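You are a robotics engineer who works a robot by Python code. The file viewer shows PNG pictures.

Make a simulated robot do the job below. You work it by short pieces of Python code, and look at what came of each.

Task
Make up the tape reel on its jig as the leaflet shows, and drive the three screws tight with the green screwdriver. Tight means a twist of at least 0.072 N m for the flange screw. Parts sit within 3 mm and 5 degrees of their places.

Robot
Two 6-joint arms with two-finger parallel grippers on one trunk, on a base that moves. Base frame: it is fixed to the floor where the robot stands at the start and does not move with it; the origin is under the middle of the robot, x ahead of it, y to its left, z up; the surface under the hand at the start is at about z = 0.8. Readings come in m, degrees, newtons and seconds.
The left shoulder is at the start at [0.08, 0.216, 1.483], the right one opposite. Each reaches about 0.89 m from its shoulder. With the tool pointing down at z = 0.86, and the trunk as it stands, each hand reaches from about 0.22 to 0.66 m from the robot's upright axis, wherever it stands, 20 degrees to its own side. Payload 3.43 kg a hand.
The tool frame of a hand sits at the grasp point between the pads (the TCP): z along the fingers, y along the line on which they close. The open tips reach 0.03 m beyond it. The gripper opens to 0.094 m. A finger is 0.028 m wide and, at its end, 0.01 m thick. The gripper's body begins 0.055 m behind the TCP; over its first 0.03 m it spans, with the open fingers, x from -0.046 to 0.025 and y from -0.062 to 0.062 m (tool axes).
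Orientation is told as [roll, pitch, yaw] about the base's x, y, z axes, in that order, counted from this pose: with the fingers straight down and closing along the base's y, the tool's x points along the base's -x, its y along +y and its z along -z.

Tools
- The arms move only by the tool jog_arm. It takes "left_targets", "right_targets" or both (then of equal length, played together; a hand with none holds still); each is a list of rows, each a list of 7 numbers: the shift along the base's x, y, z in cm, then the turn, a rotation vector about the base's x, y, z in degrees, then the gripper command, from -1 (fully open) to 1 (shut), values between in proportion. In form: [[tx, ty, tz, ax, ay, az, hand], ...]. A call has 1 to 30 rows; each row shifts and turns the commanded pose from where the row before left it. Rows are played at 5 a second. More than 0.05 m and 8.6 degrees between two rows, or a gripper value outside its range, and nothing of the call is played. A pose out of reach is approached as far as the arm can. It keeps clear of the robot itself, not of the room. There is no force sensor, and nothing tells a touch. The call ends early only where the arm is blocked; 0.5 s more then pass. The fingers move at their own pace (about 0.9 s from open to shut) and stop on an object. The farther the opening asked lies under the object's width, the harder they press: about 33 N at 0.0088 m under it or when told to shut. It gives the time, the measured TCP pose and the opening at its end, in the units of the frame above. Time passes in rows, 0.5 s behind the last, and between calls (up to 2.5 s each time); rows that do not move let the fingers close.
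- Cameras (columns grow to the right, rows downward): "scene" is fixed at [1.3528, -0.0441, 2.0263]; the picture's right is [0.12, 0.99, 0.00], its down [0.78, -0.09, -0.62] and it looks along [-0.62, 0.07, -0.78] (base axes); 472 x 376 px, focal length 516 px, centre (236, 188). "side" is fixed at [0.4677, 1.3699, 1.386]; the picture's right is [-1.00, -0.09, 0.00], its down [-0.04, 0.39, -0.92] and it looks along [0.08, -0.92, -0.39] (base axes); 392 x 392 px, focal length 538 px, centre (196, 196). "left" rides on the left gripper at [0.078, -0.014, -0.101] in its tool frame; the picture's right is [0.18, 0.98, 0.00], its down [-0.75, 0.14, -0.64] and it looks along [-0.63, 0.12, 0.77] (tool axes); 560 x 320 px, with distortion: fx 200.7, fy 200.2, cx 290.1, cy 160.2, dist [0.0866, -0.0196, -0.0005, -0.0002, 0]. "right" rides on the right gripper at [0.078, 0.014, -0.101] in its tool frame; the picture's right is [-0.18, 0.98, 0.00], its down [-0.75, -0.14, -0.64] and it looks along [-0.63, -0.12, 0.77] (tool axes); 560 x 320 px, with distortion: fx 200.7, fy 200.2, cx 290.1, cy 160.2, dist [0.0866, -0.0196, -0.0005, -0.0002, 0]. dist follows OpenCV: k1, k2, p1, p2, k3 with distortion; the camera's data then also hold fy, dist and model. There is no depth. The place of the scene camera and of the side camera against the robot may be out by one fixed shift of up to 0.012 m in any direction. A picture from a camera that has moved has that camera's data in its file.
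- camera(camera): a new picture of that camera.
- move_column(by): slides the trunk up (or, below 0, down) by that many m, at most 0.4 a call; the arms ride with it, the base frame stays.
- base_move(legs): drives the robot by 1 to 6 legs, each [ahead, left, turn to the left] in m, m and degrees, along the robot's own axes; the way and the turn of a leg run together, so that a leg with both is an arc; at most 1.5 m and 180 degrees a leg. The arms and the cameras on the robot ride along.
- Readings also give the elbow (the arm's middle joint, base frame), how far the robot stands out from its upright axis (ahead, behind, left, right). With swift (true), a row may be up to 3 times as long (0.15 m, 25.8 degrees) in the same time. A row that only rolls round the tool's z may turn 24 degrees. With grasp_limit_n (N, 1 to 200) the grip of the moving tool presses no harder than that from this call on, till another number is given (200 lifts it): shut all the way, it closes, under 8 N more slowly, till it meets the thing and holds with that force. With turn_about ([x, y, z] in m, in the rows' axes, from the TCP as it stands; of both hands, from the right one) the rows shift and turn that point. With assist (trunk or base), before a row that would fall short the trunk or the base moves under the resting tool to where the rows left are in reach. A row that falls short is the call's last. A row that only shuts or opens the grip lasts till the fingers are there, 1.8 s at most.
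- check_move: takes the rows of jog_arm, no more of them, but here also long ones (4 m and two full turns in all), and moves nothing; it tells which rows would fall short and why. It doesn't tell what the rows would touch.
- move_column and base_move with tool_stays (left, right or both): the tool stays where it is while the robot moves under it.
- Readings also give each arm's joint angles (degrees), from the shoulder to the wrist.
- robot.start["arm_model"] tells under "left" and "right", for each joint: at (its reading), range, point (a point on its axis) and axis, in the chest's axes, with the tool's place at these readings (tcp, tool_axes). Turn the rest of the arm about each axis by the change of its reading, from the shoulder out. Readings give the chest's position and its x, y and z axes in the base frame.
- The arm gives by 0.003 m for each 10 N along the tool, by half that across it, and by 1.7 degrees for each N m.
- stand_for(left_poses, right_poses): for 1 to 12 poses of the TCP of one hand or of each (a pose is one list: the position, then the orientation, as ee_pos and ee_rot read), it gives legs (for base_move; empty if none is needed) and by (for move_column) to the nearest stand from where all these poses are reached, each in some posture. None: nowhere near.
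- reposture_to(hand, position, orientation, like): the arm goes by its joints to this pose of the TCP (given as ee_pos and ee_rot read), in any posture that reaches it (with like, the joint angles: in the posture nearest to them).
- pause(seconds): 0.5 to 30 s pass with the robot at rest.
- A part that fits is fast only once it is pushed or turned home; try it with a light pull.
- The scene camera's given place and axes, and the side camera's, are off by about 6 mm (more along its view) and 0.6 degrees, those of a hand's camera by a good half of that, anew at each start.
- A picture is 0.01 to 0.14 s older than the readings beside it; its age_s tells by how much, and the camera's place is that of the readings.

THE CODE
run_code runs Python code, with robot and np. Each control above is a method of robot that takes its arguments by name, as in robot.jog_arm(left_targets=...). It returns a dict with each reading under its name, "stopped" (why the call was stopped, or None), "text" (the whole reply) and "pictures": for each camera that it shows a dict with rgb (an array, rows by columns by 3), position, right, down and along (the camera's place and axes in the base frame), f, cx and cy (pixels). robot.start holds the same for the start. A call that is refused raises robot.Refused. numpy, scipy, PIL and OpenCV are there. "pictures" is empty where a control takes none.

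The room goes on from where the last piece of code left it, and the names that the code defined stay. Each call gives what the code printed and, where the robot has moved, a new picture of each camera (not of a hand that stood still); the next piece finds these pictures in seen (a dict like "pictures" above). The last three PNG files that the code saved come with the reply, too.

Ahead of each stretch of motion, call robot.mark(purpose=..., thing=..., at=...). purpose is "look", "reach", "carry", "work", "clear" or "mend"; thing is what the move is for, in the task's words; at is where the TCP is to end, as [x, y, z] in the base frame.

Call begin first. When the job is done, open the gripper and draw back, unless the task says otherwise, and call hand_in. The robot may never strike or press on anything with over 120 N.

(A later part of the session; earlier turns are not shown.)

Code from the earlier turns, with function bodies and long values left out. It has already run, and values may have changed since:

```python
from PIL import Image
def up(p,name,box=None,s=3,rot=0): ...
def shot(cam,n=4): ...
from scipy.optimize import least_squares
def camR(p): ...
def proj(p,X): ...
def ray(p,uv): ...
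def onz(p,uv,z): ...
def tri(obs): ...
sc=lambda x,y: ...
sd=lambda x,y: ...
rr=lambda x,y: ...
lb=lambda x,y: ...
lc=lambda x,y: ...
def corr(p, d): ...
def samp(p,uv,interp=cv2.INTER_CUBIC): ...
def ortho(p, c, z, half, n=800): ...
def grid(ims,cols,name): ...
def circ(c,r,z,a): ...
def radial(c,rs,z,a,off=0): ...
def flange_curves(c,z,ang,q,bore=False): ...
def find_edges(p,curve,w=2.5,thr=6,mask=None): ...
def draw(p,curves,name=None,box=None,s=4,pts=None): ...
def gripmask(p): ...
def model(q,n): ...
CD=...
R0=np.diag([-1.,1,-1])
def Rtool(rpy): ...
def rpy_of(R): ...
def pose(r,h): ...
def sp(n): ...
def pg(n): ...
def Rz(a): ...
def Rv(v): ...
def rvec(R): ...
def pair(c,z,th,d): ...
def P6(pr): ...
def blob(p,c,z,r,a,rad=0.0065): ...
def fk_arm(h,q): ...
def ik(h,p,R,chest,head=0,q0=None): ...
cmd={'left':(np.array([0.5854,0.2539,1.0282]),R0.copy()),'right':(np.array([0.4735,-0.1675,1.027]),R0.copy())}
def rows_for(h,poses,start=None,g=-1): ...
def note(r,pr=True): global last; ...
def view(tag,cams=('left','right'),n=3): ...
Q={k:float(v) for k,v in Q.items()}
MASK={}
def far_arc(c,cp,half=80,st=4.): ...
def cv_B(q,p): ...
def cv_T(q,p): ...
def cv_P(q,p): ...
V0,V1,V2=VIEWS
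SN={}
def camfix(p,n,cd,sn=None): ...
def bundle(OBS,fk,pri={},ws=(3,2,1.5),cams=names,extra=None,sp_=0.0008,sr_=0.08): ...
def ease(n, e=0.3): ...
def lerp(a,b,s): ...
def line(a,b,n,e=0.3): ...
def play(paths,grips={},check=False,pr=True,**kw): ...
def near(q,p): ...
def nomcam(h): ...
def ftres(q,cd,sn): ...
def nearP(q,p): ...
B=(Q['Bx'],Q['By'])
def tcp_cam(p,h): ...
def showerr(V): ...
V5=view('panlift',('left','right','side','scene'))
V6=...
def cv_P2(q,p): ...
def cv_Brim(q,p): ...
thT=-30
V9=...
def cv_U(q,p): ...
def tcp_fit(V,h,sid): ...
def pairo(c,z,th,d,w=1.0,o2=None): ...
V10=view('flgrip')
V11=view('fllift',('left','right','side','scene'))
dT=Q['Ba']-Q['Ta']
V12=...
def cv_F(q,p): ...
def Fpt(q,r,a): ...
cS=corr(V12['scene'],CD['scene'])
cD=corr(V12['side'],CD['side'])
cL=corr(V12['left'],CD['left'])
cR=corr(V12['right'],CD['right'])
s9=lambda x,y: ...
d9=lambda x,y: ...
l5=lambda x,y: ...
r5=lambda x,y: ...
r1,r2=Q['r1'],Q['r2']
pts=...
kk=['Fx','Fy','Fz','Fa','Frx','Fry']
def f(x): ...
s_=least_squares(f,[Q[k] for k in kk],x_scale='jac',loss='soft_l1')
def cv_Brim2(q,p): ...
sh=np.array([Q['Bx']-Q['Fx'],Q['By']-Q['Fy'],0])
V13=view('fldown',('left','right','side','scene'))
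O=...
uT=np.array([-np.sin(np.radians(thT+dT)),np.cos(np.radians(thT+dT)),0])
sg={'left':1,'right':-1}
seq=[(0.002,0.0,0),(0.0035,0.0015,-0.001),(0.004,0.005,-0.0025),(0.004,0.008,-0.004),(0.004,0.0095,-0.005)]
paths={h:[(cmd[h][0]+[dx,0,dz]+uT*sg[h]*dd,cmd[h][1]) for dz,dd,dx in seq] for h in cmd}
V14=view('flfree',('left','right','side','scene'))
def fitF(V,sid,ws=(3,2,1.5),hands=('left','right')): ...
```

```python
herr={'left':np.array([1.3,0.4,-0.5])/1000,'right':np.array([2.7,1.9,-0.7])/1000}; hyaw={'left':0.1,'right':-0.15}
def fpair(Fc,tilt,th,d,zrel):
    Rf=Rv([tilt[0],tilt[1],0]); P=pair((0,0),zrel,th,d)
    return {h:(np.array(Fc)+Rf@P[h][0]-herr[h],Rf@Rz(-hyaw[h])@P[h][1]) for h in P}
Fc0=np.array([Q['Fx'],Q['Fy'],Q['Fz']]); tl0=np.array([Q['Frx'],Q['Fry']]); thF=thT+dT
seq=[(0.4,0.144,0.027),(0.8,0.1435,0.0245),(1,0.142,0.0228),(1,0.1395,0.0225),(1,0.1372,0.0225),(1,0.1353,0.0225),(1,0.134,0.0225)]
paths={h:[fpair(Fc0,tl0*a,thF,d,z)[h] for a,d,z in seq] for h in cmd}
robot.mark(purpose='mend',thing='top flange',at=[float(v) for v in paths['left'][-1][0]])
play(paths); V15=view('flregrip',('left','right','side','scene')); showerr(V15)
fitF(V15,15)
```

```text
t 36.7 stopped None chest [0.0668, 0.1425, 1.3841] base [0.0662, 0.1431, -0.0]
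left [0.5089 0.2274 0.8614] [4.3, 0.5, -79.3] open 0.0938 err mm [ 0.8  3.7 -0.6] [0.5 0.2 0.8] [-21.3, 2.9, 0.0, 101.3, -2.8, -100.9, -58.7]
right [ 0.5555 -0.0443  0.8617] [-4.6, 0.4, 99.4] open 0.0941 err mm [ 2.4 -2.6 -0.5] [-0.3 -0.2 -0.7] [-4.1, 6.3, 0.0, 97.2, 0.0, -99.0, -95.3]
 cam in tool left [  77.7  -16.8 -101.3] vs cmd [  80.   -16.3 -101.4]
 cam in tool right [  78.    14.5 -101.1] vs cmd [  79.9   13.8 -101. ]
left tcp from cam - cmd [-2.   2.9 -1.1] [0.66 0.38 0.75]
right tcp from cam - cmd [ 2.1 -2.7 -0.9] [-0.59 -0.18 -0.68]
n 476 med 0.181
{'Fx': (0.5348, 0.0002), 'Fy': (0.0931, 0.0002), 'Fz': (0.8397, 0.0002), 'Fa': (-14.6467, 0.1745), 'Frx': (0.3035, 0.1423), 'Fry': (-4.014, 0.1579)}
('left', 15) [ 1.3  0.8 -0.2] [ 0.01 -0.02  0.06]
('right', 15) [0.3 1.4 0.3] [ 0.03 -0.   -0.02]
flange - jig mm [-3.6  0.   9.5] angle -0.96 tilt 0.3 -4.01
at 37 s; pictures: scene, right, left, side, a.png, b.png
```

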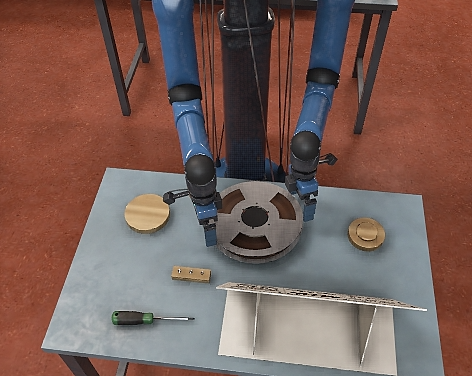

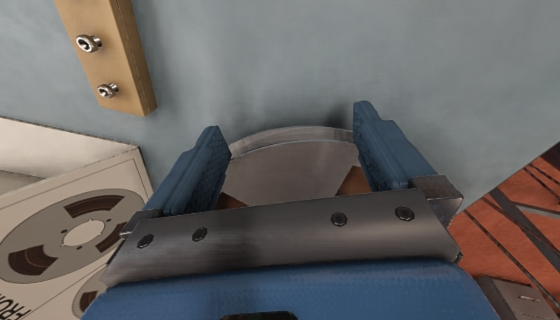

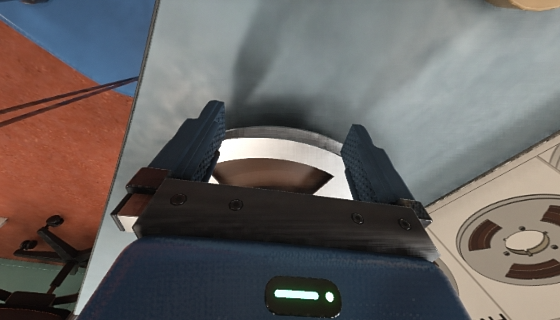

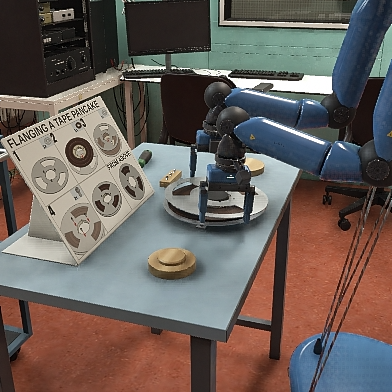

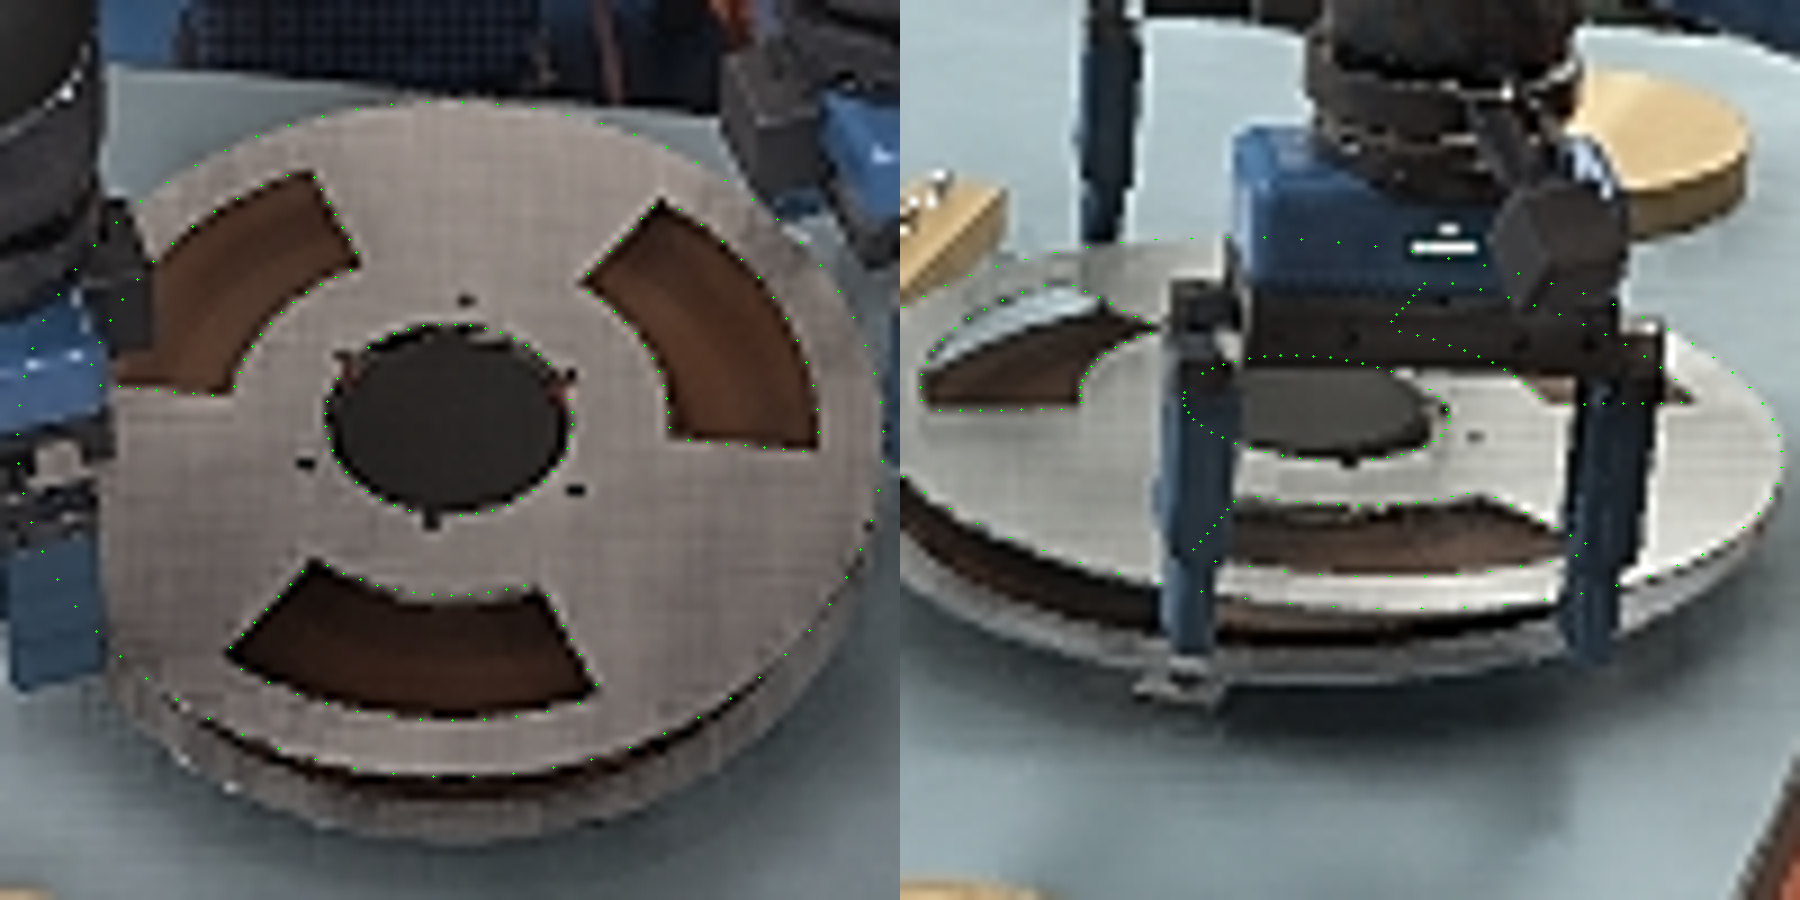

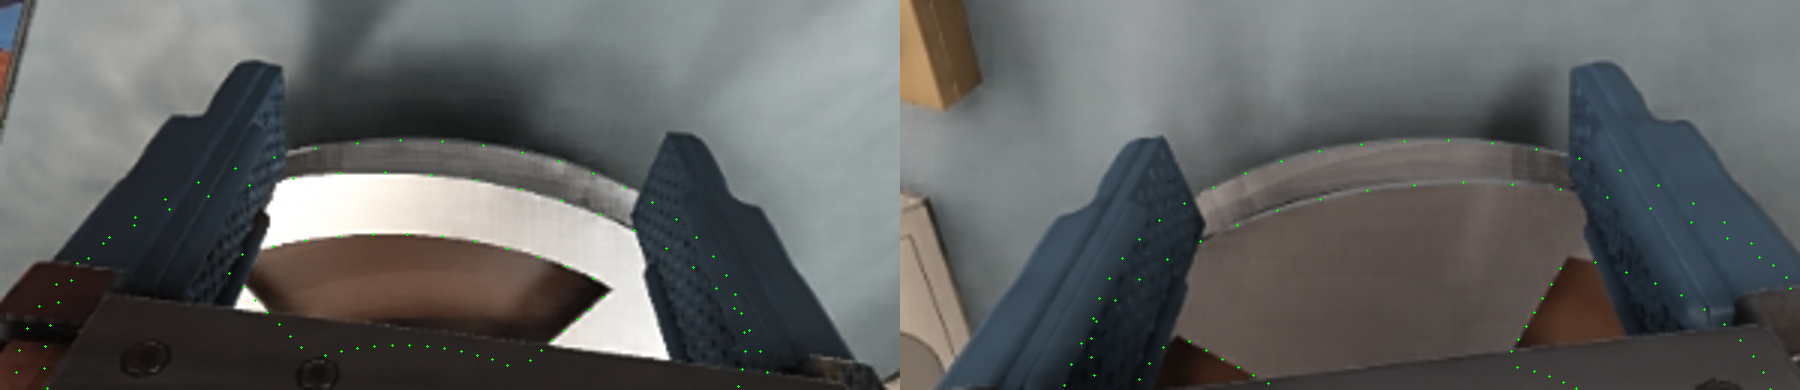

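```python
def gaps(V,sid):
    for h in cmd:
        p,R=tcp_fit(V,h,sid)
        for sy in(-1,1):
            X=p+R@[-0.0138,sy*0.0475,0.0235]; l=Rv([Q['Frx'],Q['Fry'],0]).T@(X-[Q['Fx'],Q['Fy'],Q['Fz']]); print(h,sy,X,'r',np.hypot(*l[:2]).round(4),'ang',np.degrees(np.arctan2(l[1],l[0])).round(1),'z rel',l[2].round(4))
gaps(V15,15)
ims=[]
for V in (V15,V10,V5):
  for h,boxes in [('left',[(205,125,245,165),(325,135,365,175)]),('right',[(210,138,250,178),(335,122,375,162)])]:
    for b in boxes:
        a=np.array(Image.fromarray(V[h]['rgb']).crop(b).resize((440,440),Image.BICUBIC)); ims.append(np.clip(255*(a/255)**0.6,0,255).astype(np.uint8))
grid(ims,4,'a.png')
```

```text
left -1 [0.4652 0.2058 0.8337] r 0.1326 ang 121.8 z rel -0.0017
left 1 [0.5583 0.2233 0.8406] r 0.1322 ang 79.8 z rel -0.0014
right -1 [ 0.6018 -0.0215  0.8418] r 0.1328 ang -59.7 z rel -0.0019
right 1 [ 0.5083 -0.037   0.8344] r 0.1329 ang -101.6 z rel -0.0028
at 37 s; pictures: a.png
```

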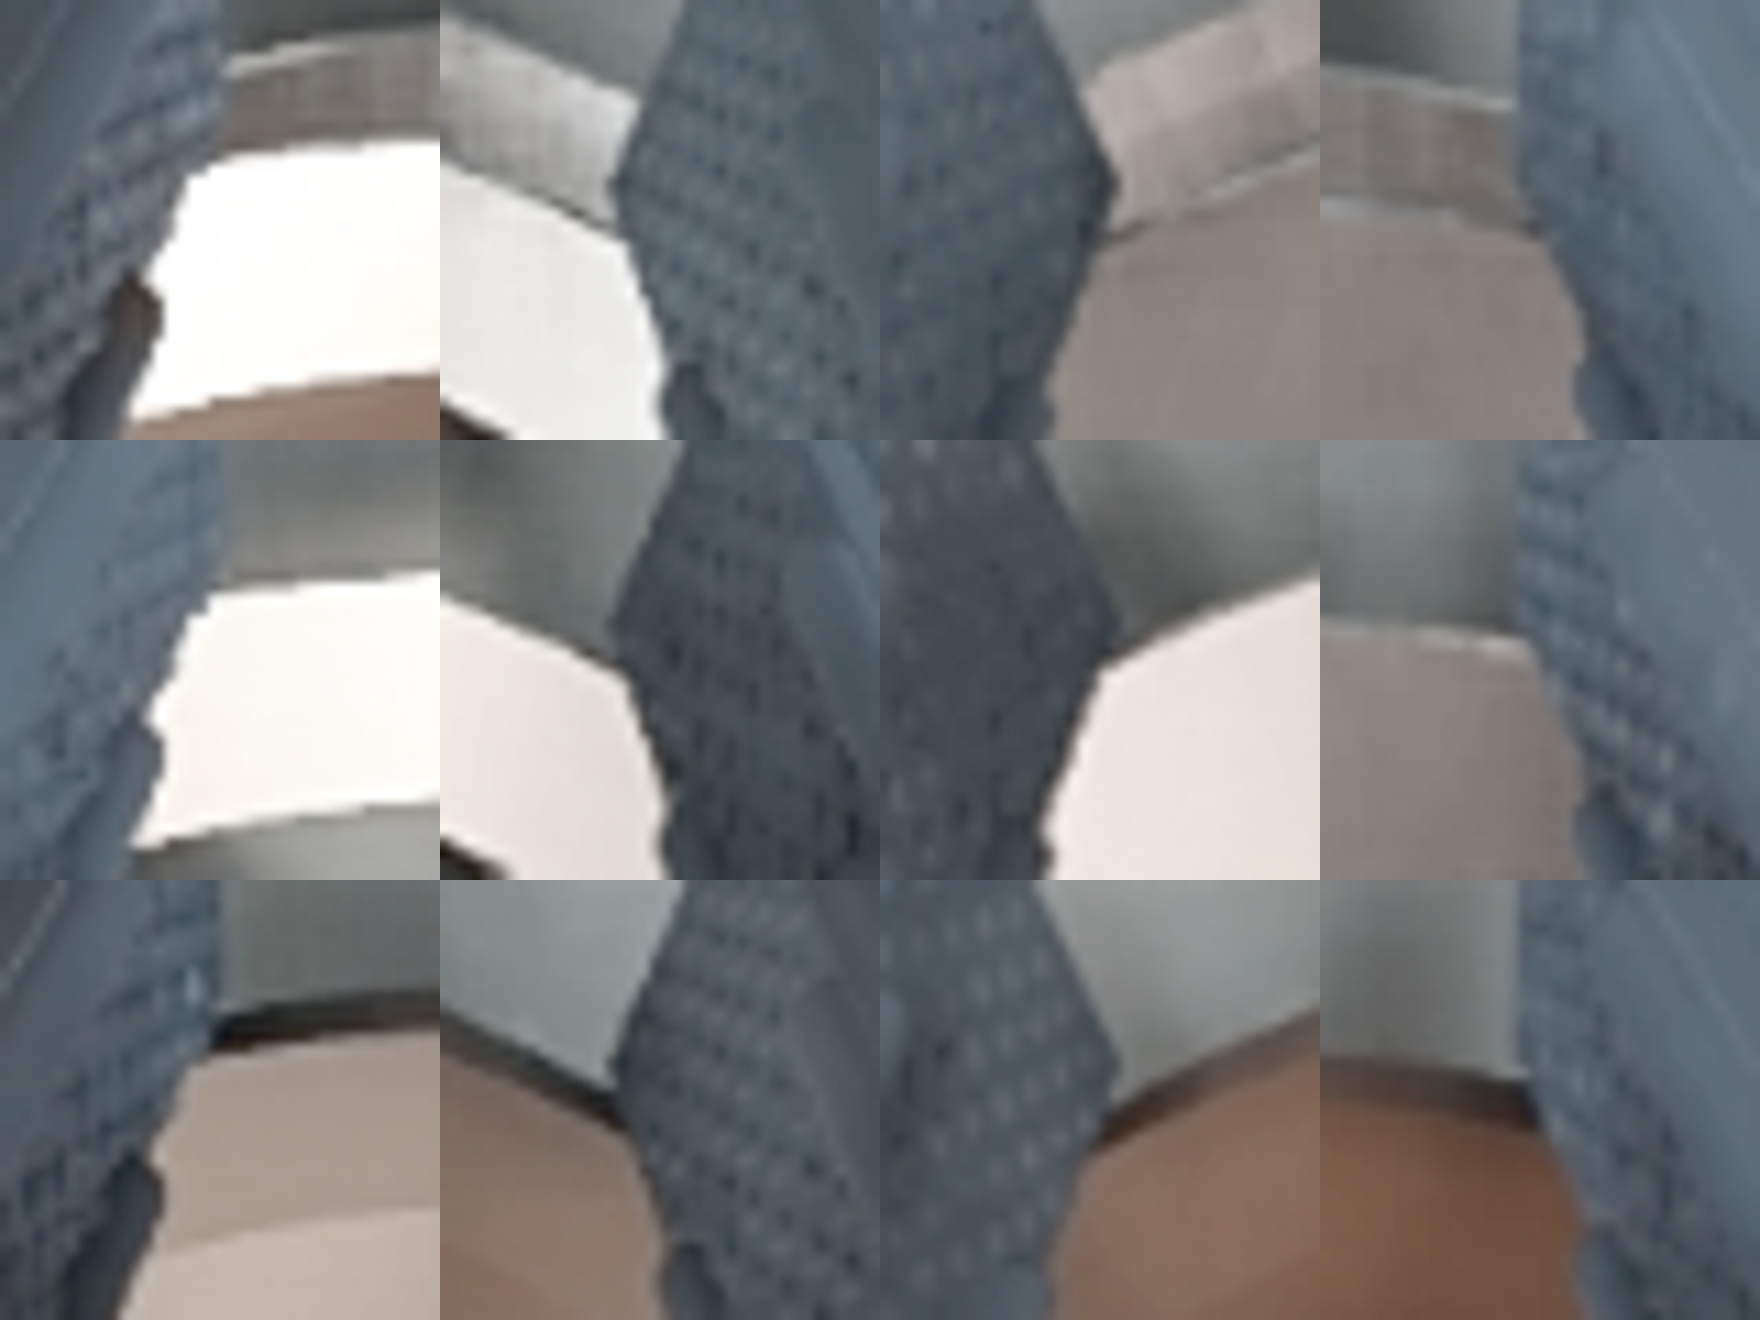

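```python
def fpair(Fc,tilt,th,d,zrel,ya=1.0):
    Rf=Rv([tilt[0],tilt[1],0]); P=pair((0,0),zrel,th,d)
    return {h:(np.array(Fc)+Rf@P[h][0]-herr[h],Rf@Rz(-hyaw[h]+ya*sg[h])@P[h][1]) for h in P}
dF=np.array([Q['Bx']-Q['Fx'],Q['By']-Q['Fy'],0]); dA=Q['Ba']-Q['Fa']; tl1=tl0-np.array([Q['Frx'],Q['Fry']]); print(dF,dA,tl1)
seq=[(0,0,0,0.6),(0,0,0,1.0),(0.0012,0.15,0,1),(0.0025,0.4,0.1,1),(0.0032,0.65,0.35,1),(0.0035,0.85,0.65,1),(0.0035,1,0.9,1),(0.0035,1,1,1)]
paths={h:[fpair(Fc0+dF*s_+[0,0,dz],tl0+(tl1-tl0)*a,thF+dA*s_,0.1338,0.0225,ya)[h] for dz,a,s_,ya in seq] for h in cmd}
play(paths); V16=view('fllevel',('left','right','side','scene')); showerr(V16)
Q.update(Fx=Q['Bx'],Fy=Q['By'],Fz=0.8425,Frx=0.,Fry=-0.5,Fa=Q['Ba'])
fitF(V16,16); gaps(V16,16)
```

```text
[ 0.0036 -0.      0.    ] 0.9571216581024071 [ 0.4573 -0.3341]
t 38.8 stopped None chest [0.0673, 0.1428, 1.3841] base [0.0661, 0.1431, -0.0]
left [0.5109 0.2275 0.8659] [0.3, 1.3, -78.2] open 0.0938 err mm [-0.2  4.3 -0.6] [ 0.9  0.3 -0. ] [-20.4, 5.6, 0.0, 99.1, -1.4, -105.1, -58.2]
right [ 0.5637 -0.0432  0.8637] [-0.5, 0.2, 100.3] open 0.0941 err mm [ 3.3 -2.2 -1.2] [-0.6 -0.2  0.2] [-4.2, 9.9, 0.0, 93.3, -0.3, -102.6, -96.1]
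 cam in tool left [  78.   -16.2 -100.9] vs cmd [  80.7  -15.4 -101.6]
 cam in tool right [  77.    15.1 -101.3] vs cmd [  78.8   12.1 -100.9]
left tcp from cam - cmd [-2.4  4.1 -1.2] [ 1.13  0.46 -0.06]
right tcp from cam - cmd [ 2.1 -1.6 -1.5] [-0.85 -0.09  0.21]
n 482 med 0.184
{'Fx': (0.5381, 0.0002), 'Fy': (0.0929, 0.0002), 'Fz': (0.8425, 0.0002), 'Fa': (-13.6932, 0.1698), 'Frx': (0.1679, 0.1417), 'Fry': (-0.0214, 0.1612)}
('left', 16) [ 1.  -0.1  0.5] [-0.01 -0.02  0.03]
('right', 16) [ 0.2  0.9 -0.4] [-0.01  0.   -0.02]
flange - jig mm [-0.2 -0.2 12.3] angle -0.0 tilt 0.17 -0.02
left -1 [0.4661 0.2047 0.8417] r 0.133 ang 122.8 z rel -0.0011
left 1 [0.5591 0.2241 0.8421] r 0.1328 ang 80.9 z rel -0.0008
right -1 [ 0.6072 -0.0198  0.8396] r 0.1322 ang -58.5 z rel -0.0025
right 1 [ 0.5138 -0.0367  0.8391] r 0.1319 ang -100.6 z rel -0.003
at 39 s; pictures: scene, right, left, side, a.png, b.png
```

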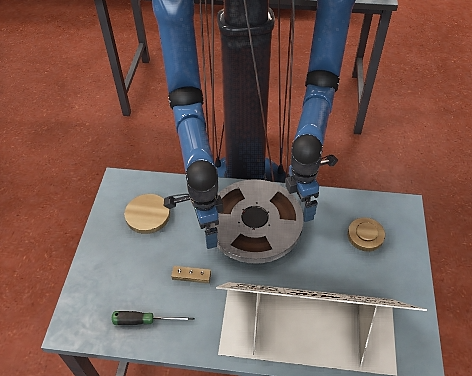

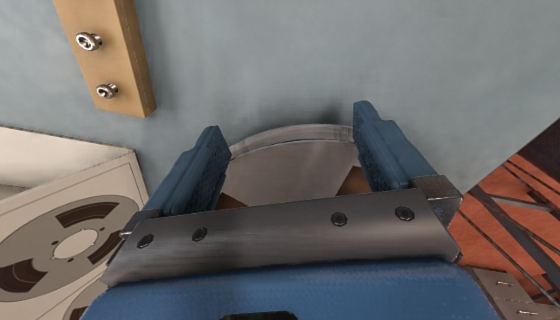

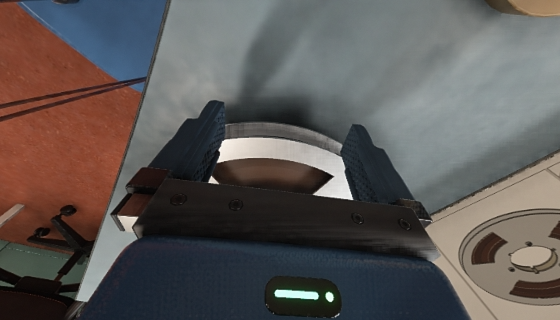

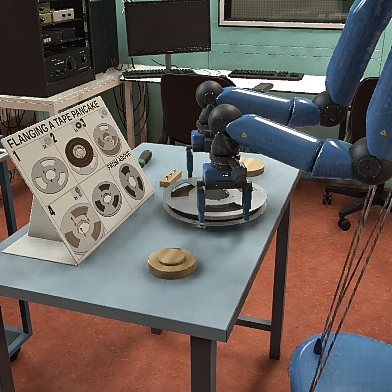

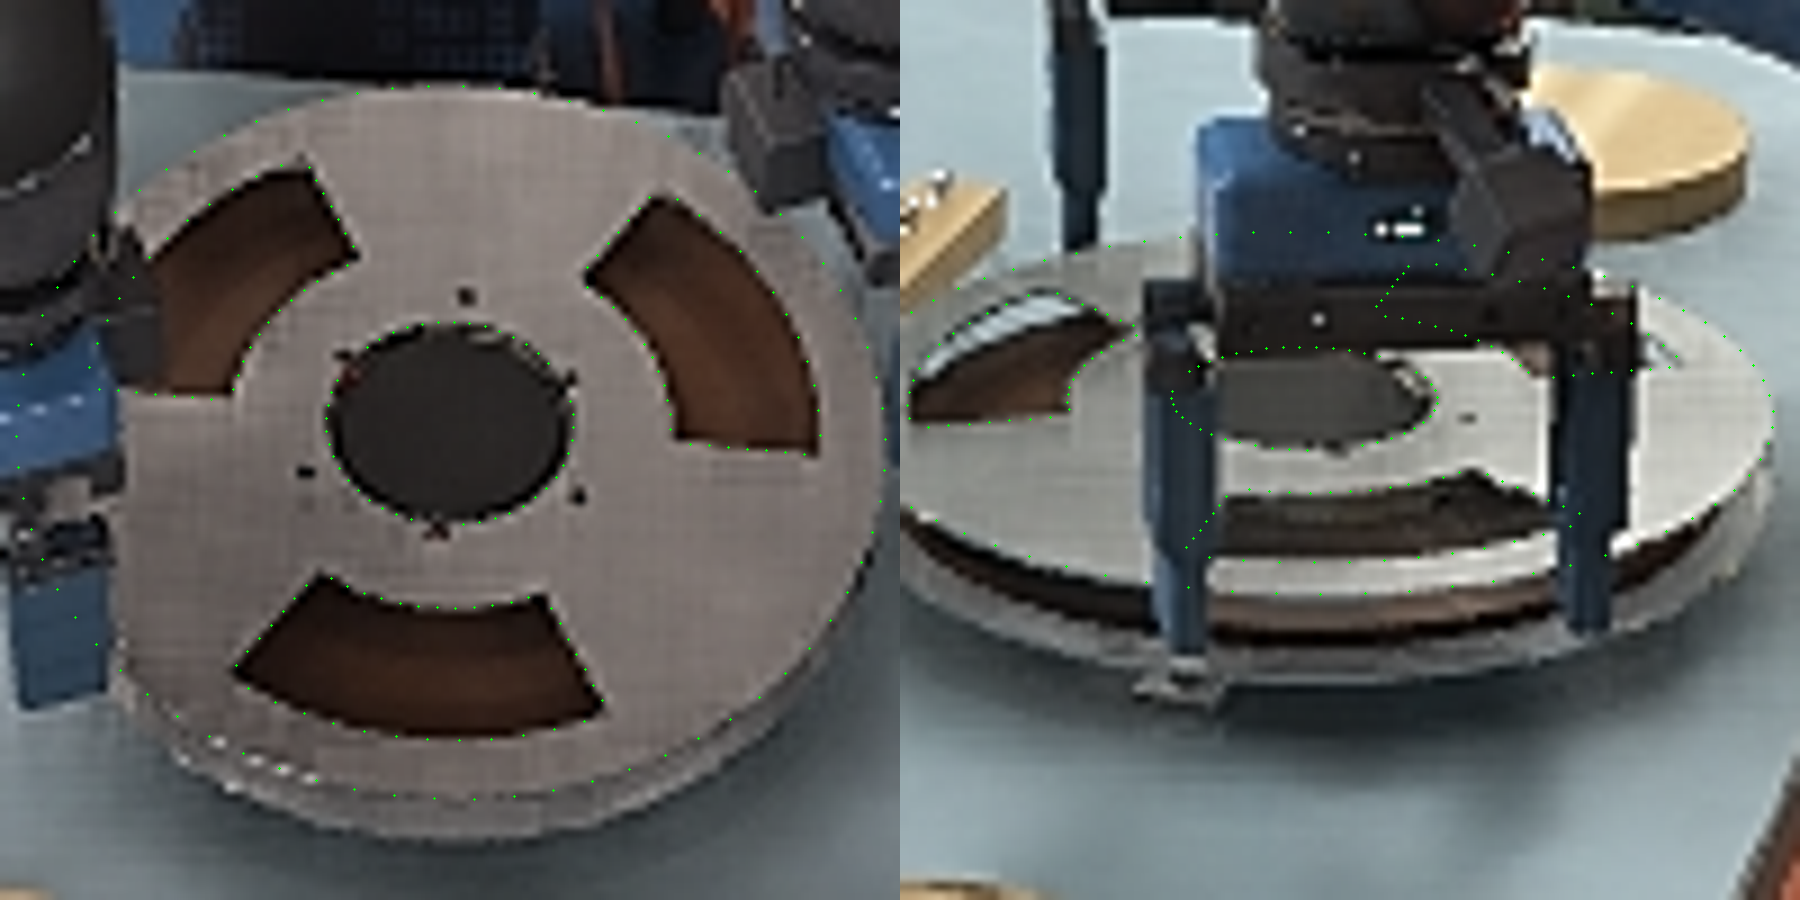

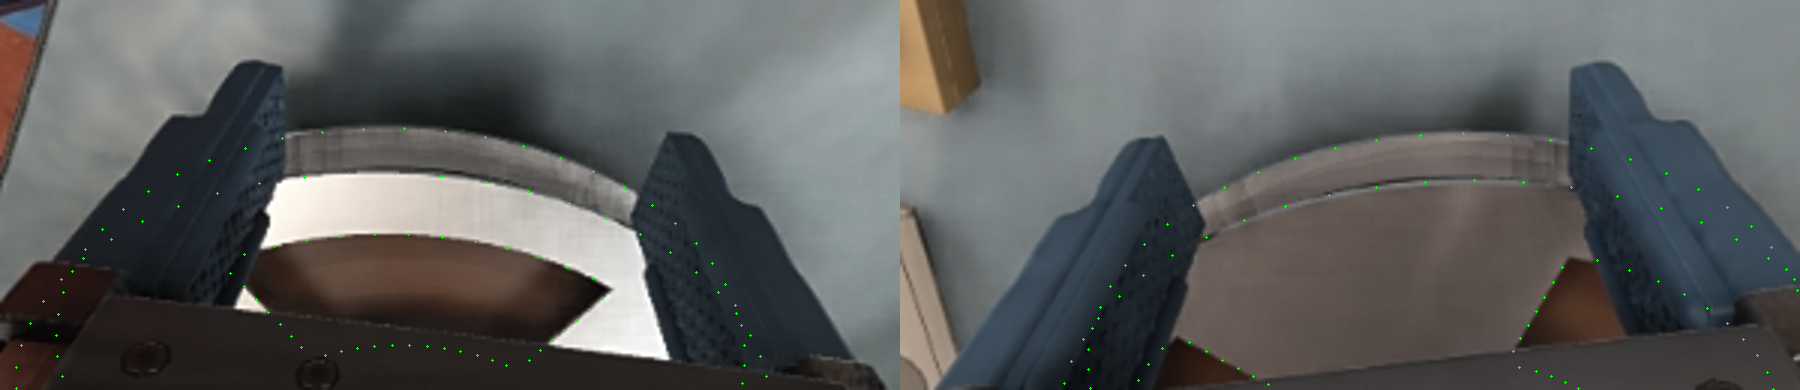

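```python
paths={h:[(cmd[h][0]+[0.0002,0.0002,dz],cmd[h][1]) for dz in (-0.0012,-0.0035,-0.006,-0.0082,-0.010,-0.0114)] for h in cmd}
robot.mark(purpose='carry',thing='top flange',at=[float(v) for v in paths['left'][-1][0]])
play(paths); V17=view('flseat',('left','right','side','scene')); showerr(V17)
Q.update(Fz=0.8318)
fitF(V17,17)
```

```text
t 40.2 stopped None chest [0.0663, 0.1429, 1.3842] base [0.0662, 0.1431, -0.0]
left [0.5112 0.228  0.8555] [0.2, 1.2, -78.4] open 0.0938 err mm [-0.1  4.6  0.4] [ 0.8  0.4 -0.2] [-20.2, 5.5, 0.0, 97.1, -1.2, -103.0, -58.5]
right [ 0.562  -0.0431  0.8536] [-0.5, 0.3, 100.0] open 0.0941 err mm [ 1.4 -2.3  0.1] [-0.7 -0.2 -0.1] [-4.3, 9.8, 0.0, 91.5, -0.3, -100.8, -95.9]
 cam in tool left [  77.8  -16.4 -100.1] vs cmd [  81.   -14.9 -101.7]
 cam in tool right [  78.    13.9 -100.5] vs cmd [  79.3   13.2 -101.6]
left tcp from cam - cmd [-2.   3.9 -0.7] [ 0.89  0.28 -0.26]
right tcp from cam - cmd [ 1.5 -2.5 -0.9] [-0.96 -0.19  0.04]
n 469 med 0.161
{'Fx': (0.5383, 0.0002), 'Fy': (0.0931, 0.0002), 'Fz': (0.8323, 0.0002), 'Fa': (-13.8698, 0.1679), 'Frx': (0.1831, 0.1396), 'Fry': (-0.1512, 0.1559)}
('left', 17) [ 0.9 -0.2  0.6] [-0.02 -0.03  0.02]
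('right', 17) [0.3 2.1 0.2] [ 0.03  0.   -0.02]
flange - jig mm [-0.   0.   2.2] angle -0.18 tilt 0.18 -0.15
at 40 s; pictures: scene, right, left, side, a.png, b.png
```

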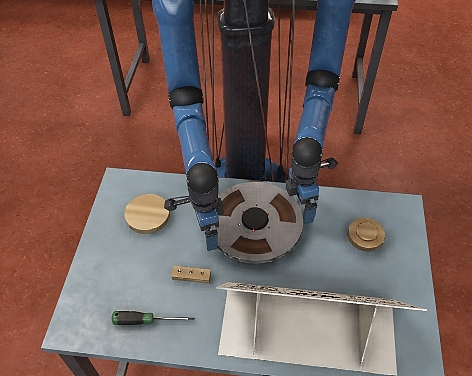

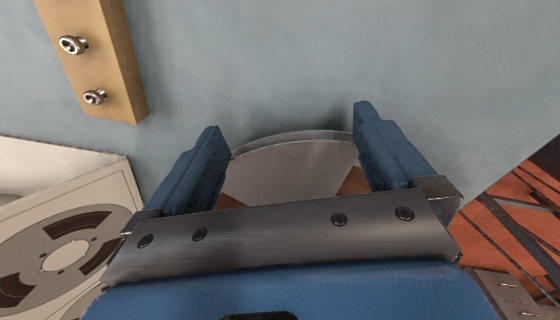

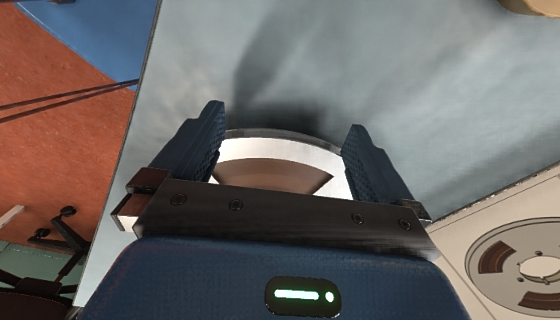

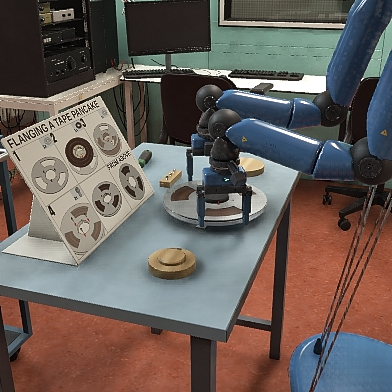

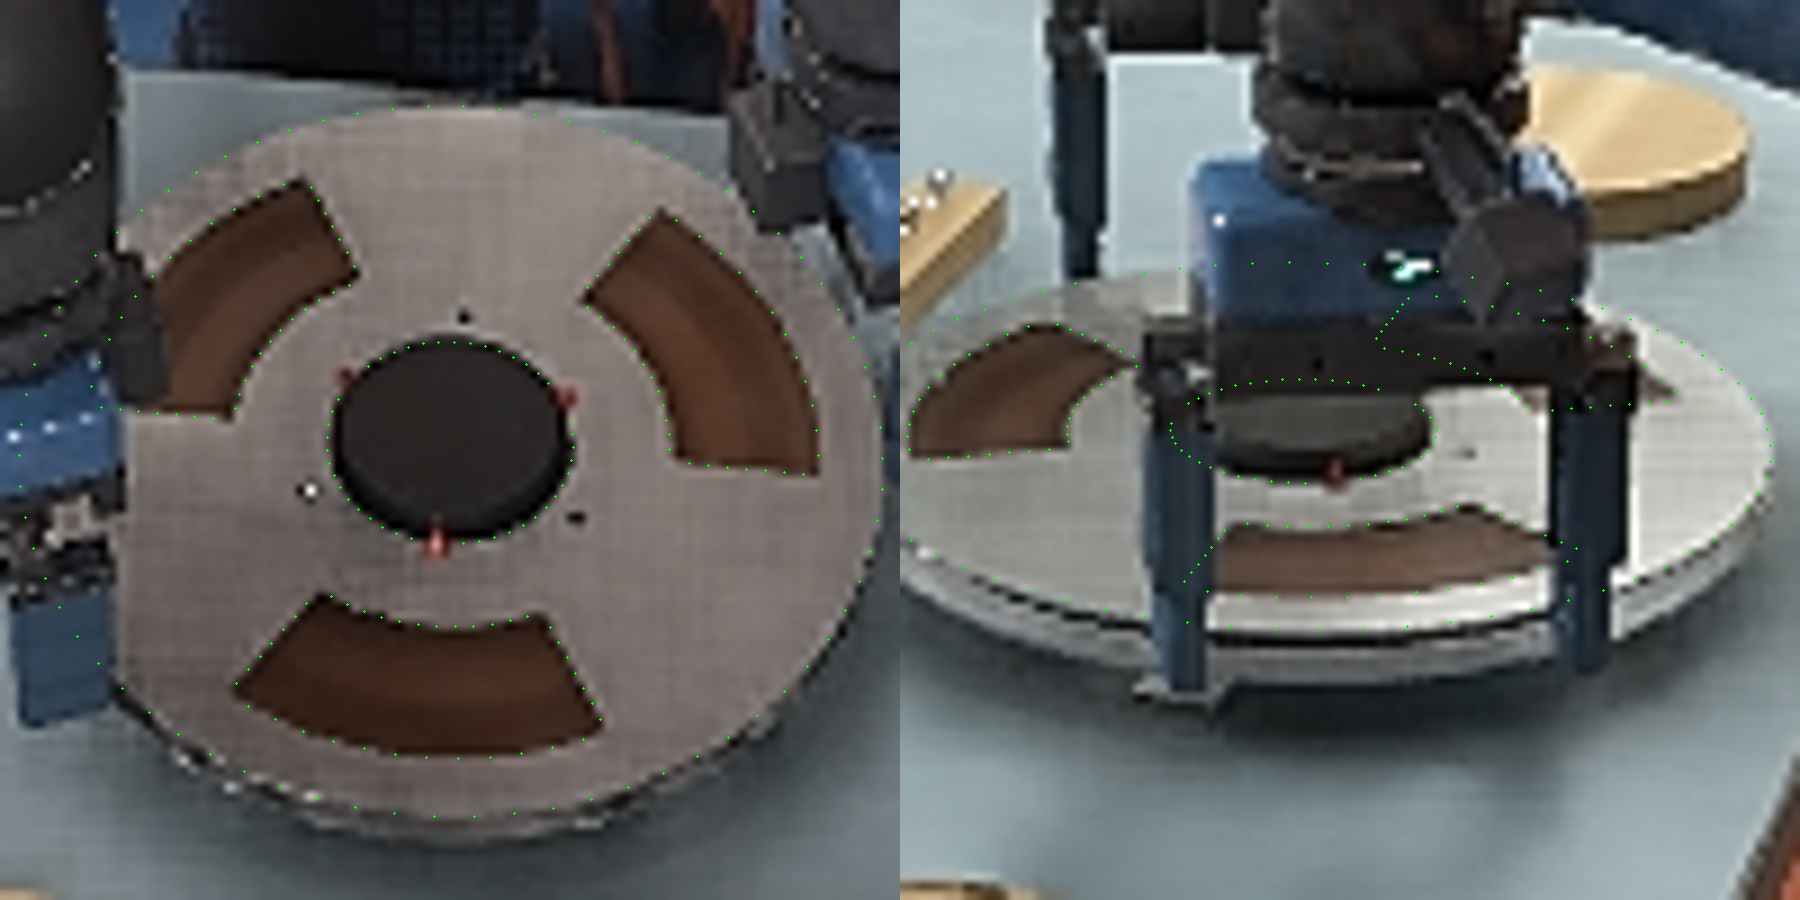

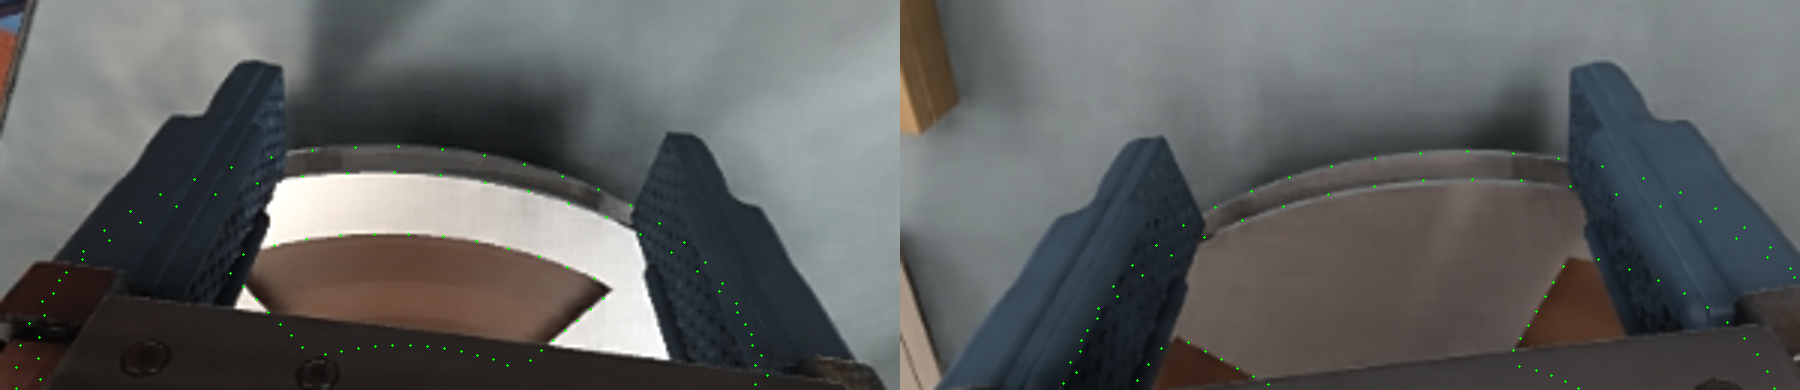

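```python
def C(V,h,sid=None): return camfix(V[h],h,CD[h],SN.get((h,sid)))
cams_s=[C(V9,'left',9),C(V6,'right',6),C(V17,'right',17),C(V12,'right',12),C(V2,'right',2),C(V11,'left')]
scr=[np.array([0.6725,-0.1245,0.826]),np.array([0.6795,-0.0955,0.826]),np.array([0.6865,-0.0665,0.826])]
ims=[]
for c in cams_s:
    row=[]
    for X in scr:
        u=proj(c,X); b=(int(u[0])-22,int(u[1])-18,int(u[0])+22,int(u[1])+18)
        row.append(draw(c,[circ(X,0.004,X[2],np.arange(0,360,20.))],None,b,6.5)); print(b[:2],end=' ')
    print(); ims+=row
grid(ims,6,'a.png')
```

```text
(447, 98) (469, 58) (497, 4) 
(26, 158) (61, 175) (91, 190) 
(8, -51) (39, 24) (63, 78) 
(31, -50) (57, 18) (77, 69) 
(215, 173) (236, 174) (256, 175) 
(471, 100) (499, 55) (536, -6)
at 40 s; pictures: a.png
```

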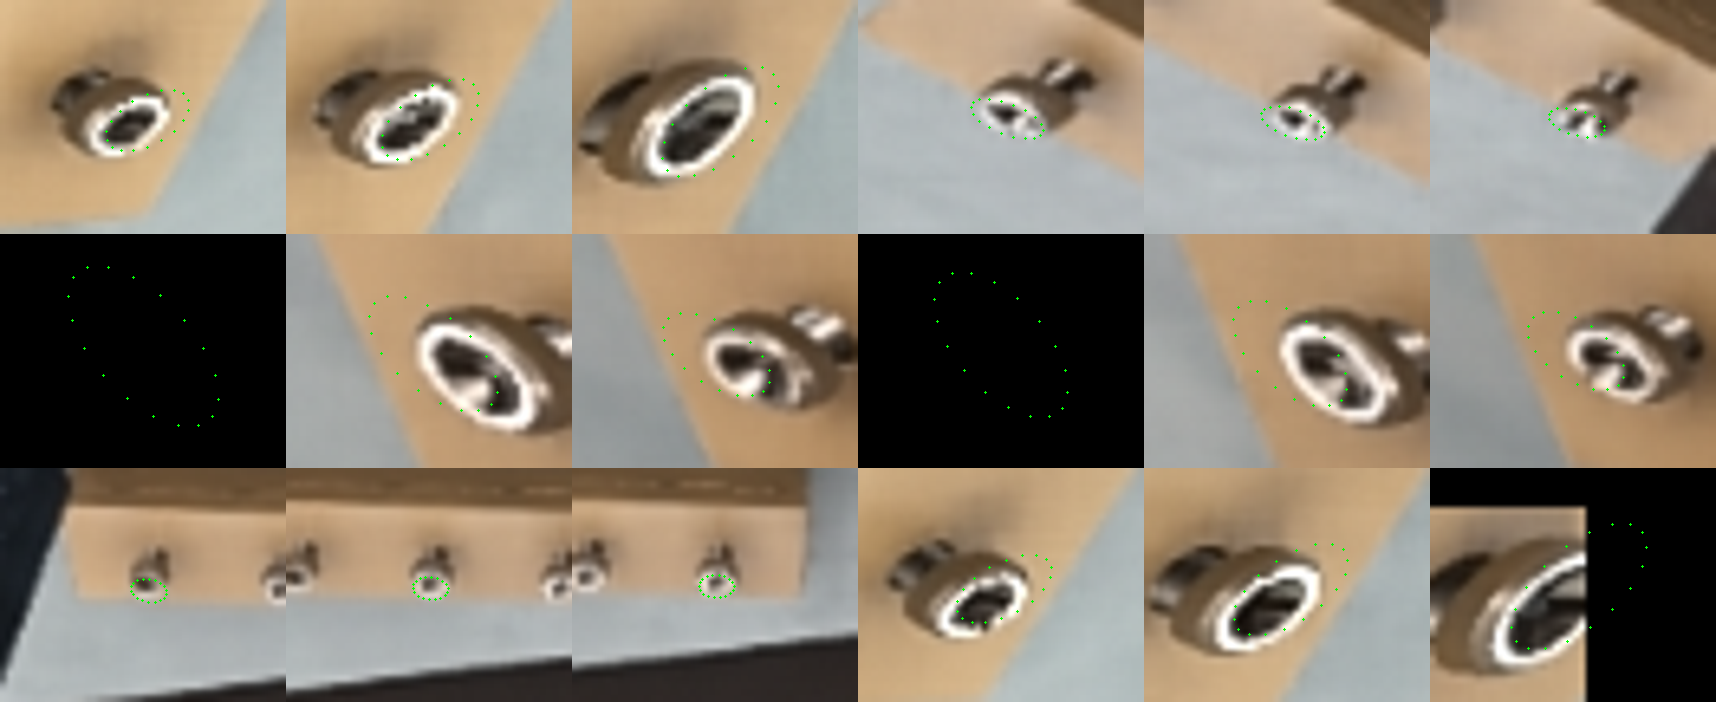

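```python
org=[[(447,98),(469,58),(497,4)],[(26,158),(61,175),(91,190)],[(8,-51),(39,24),(63,78)],[(31,-50),(57,18),(77,69)],[(215,173),(236,174),(256,175)],[(471,100),(499,55),(536,-6)]]
ctr={(0,0):(127,126),(0,1):(411,124),(0,2):(701,126),(1,0):(1010,117),(1,1):(1300,120),(1,2):(1586,121),(2,1):(478,376),(2,2):(752,364),(3,1):(1334,369),(3,2):(1614,360),(4,0):(149,585),(4,1):(431,586),(4,2):(717,583)}
def pix(i,j):
    k=i*3+j; x,y=ctr[(i,j)]; return np.array(org[i][j])+np.array([x-(k%6)*286,y-(k//6)*234])/6.5
for j in range(3):
    X,r=tri([(cams_s[i],pix(i,j)) for i in range(5) if (i,j) in ctr]); scr[j]=X; print(X,r)
print(np.diff(scr,axis=0),np.linalg.norm(np.diff(scr,axis=0),axis=1))
def screw_curves(X,rh=0.0043,hh=0.004,rs=0.002,L=0.0105):
    A=np.arange(0,360,15.); return [circ(X,rh,X[2],A),circ(X,rh,X[2]-hh,A),circ(X,rs,X[2]-L,A)]
ims=[]
for i,j in[(0,2),(0,1),(2,1),(1,0),(1,1),(3,2)]:
    c=cams_s[i]; u=pix(i,j); b=(int(u[0])-25,int(u[1])-22,int(u[0])+25,int(u[1])+18); Xs=onz(c,u,scr[j][2])
    ims.append(draw(c,screw_curves(Xs),None,b,12))
grid(ims,3,'a.png')
# block corners
X,r=tri([(cams_s[0],np.array([415+14.6,134.8])),(cams_s[1],np.array([468/11,125+259/11]))]); print('block top corner',X,r)
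X,r=tri([(cams_s[0],np.array([415+4.3,124.5])),(cams_s[1],np.array([654/11,125+149/11]))]); print('block bottom corner',X,r)
```

```text
[ 0.6699 -0.1237  0.8269] [array([ 0.02, -0.02]), array([ 0.48, -0.02]), array([-0.17,  0.12])]
[ 0.6765 -0.0945  0.827 ] [array([-0.99,  0.23]), array([0.19, 0.3 ]), array([-1.05, -0.49]), array([-1.42,  0.2 ]), array([-0.05, -0.47])]
[ 0.6838 -0.0658  0.8266] [array([-1.58,  0.33]), array([-0.16, -0.1 ]), array([-0.66,  0.39]), array([-1.47,  0.21]), array([ 0.03, -0.36])]
[[ 0.0066  0.0292  0.0001]
 [ 0.0073  0.0288 -0.0004]] [0.0299 0.0297]
block top corner [ 0.6508 -0.1397  0.8169] [array([-0.24, -0.32]), array([-0.6 ,  0.07])]
block bottom corner [ 0.6505 -0.1393  0.7998] [array([0.04, 0.05]), array([ 0.1 , -0.01])]
at 40 s; pictures: a.png
```

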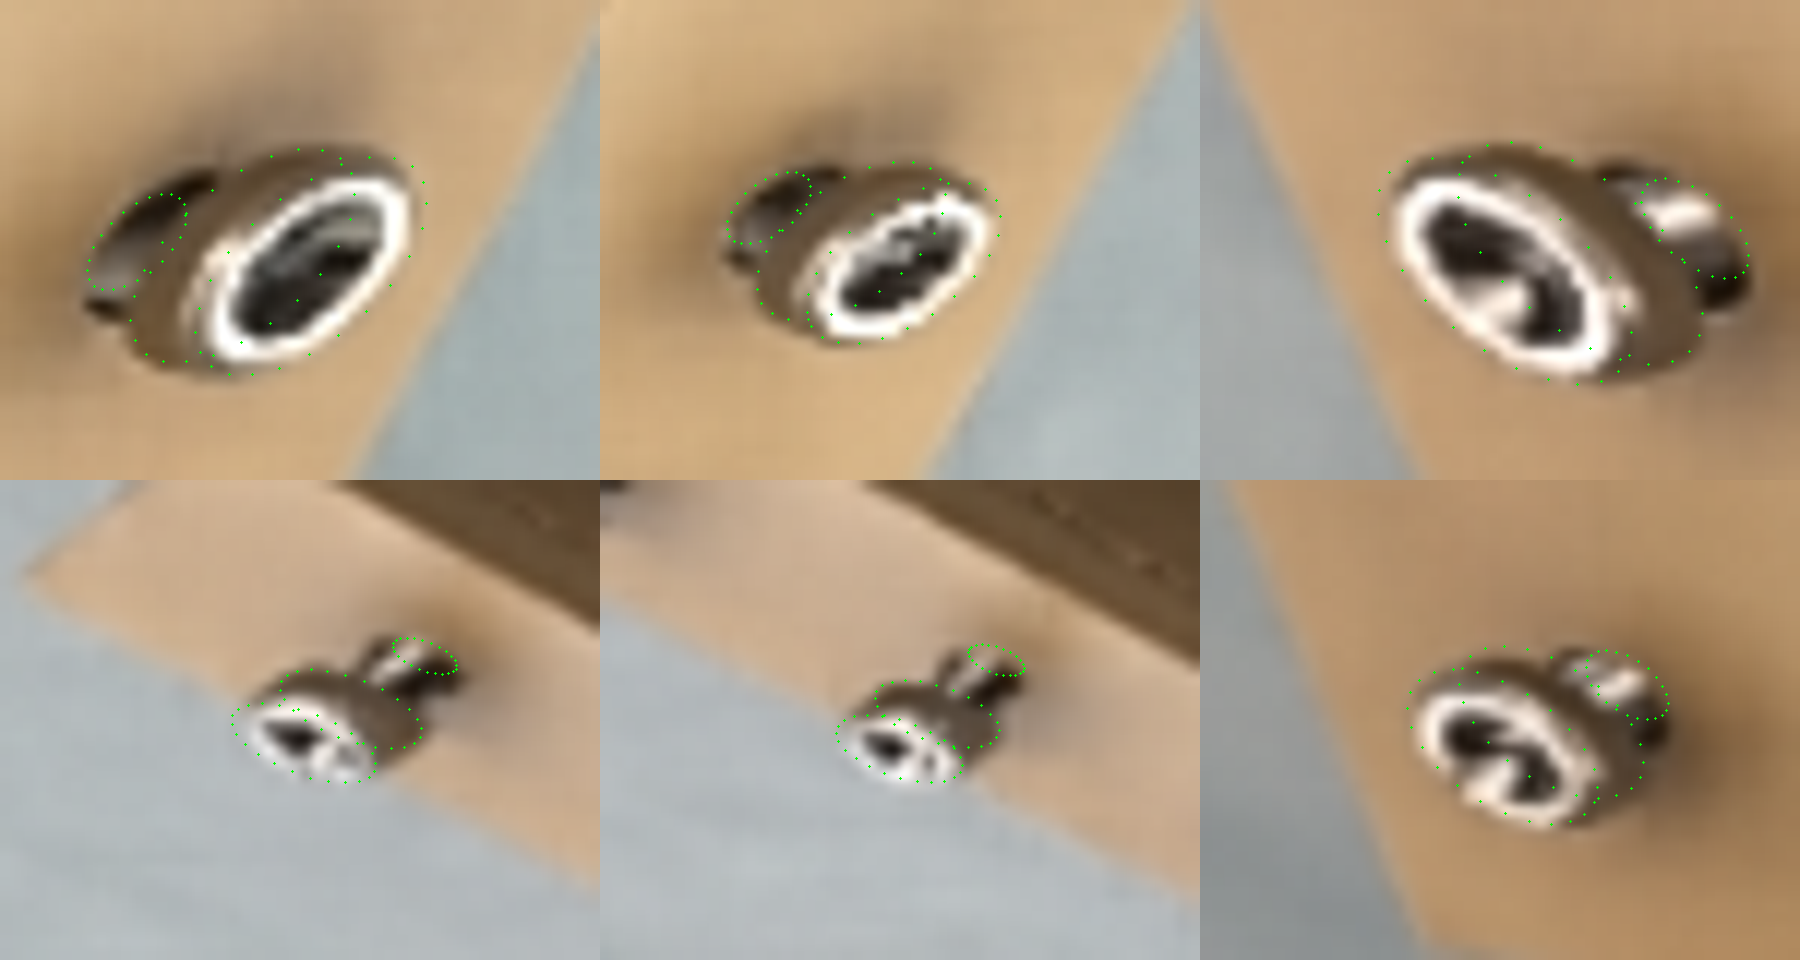

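```python
def gval(w): return 1-w/0.047
def Ry(yaw): return Rz(yaw)@R0
def arc(a,b,n,zs=None,e=0.3,pre=()):
    ss=ease(n,e); ps=[lerp(a,b,s) for s in ss]
    if zs is not None:
        from scipy.interpolate import PchipInterpolator
        f=PchipInterpolator([0]+[z[0] for z in zs]+[1],[a[0][2]]+[z[1] for z in zs]+[b[0][2]])
        ps=[(np.r_[p[:2],float(f((i+1)/n))],R) for i,(p,R) in enumerate(ps)]
    return ps
seq=[(0.002,0),(0.0055,0.0003),(0.009,0.003),(0.012,0.011),(0.014,0.021),(0.015,0.028)]
paths={h:[(cmd[h][0]+uT*sg[h]*dd+[0,0,dz],cmd[h][1]) for dd,dz in seq] for h in cmd}
robot.mark(purpose='clear',thing='top flange',at=[float(v) for v in paths['left'][-1][0]])
play(paths,pr=False)
XO=0.004
def at_screw(X,yaw,z): 
    R=Ry(yaw); return (np.r_[(np.array(X)-R@[XO,0,0])[:2],z],R)
tR=at_screw(scr[2],76.3,0.869); tR=(tR[0]-[0.002,0.001,-0.0007],tR[1])
tL=(np.array([0.575,0.315,0.955]),Ry(-100))
paths={'right':arc(cmd['right'],tR,9,[(0.35,0.888)]),'left':arc(cmd['left'],tL,9)}
r=play(paths,check=True)
if 'every row is in reach' in r['text']:
    robot.mark(purpose='reach',thing='flange screw',at=[float(v) for v in at_screw(scr[2],76.3,0.852)[0]])
    play(paths,{'right':np.linspace(-0.7,gval(0.02),9).clip(-1,1).tolist()[:6]+[gval(0.02)]*3}); V18=view('prescrew1',('left','right','side','scene')); showerr(V18)
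    c=C(V18,'right'); draw(c,[cu for X in scr for cu in screw_curves(X,hh=0.005,rs=0.0025,L=0.01)],'c.png',(210,40,370,170),9)
    O=[(V18['scene'],'scene',None,[cv_F],None),(V18['side'],'side',None,[cv_F],None),(V18['left'],'left',18,[cv_F],MASK['left'])]
    bundle(O,kk,ws=(2,1.5),cams=[]); draw(C(V18,'left',18),cv_F(Q,0),'a.png',(150,90,430,210),6)
```

```text
left hand would fall short: row 7, 8 (row 7: joint 5 at its end (1 is at the shoulder); short by 0.018 m and 3.0 degrees; the last pose is in reach with the trunk moved by 0.05 m; with assist the robot looks for a place from which the rows are in reach) {'right_targets': (np.float64(1.92), np.float64(3.77)), 'left_targets': (np.float64(1.97), np.float64(3.46))}
at 42 s; pictures: scene, right, left, side
```

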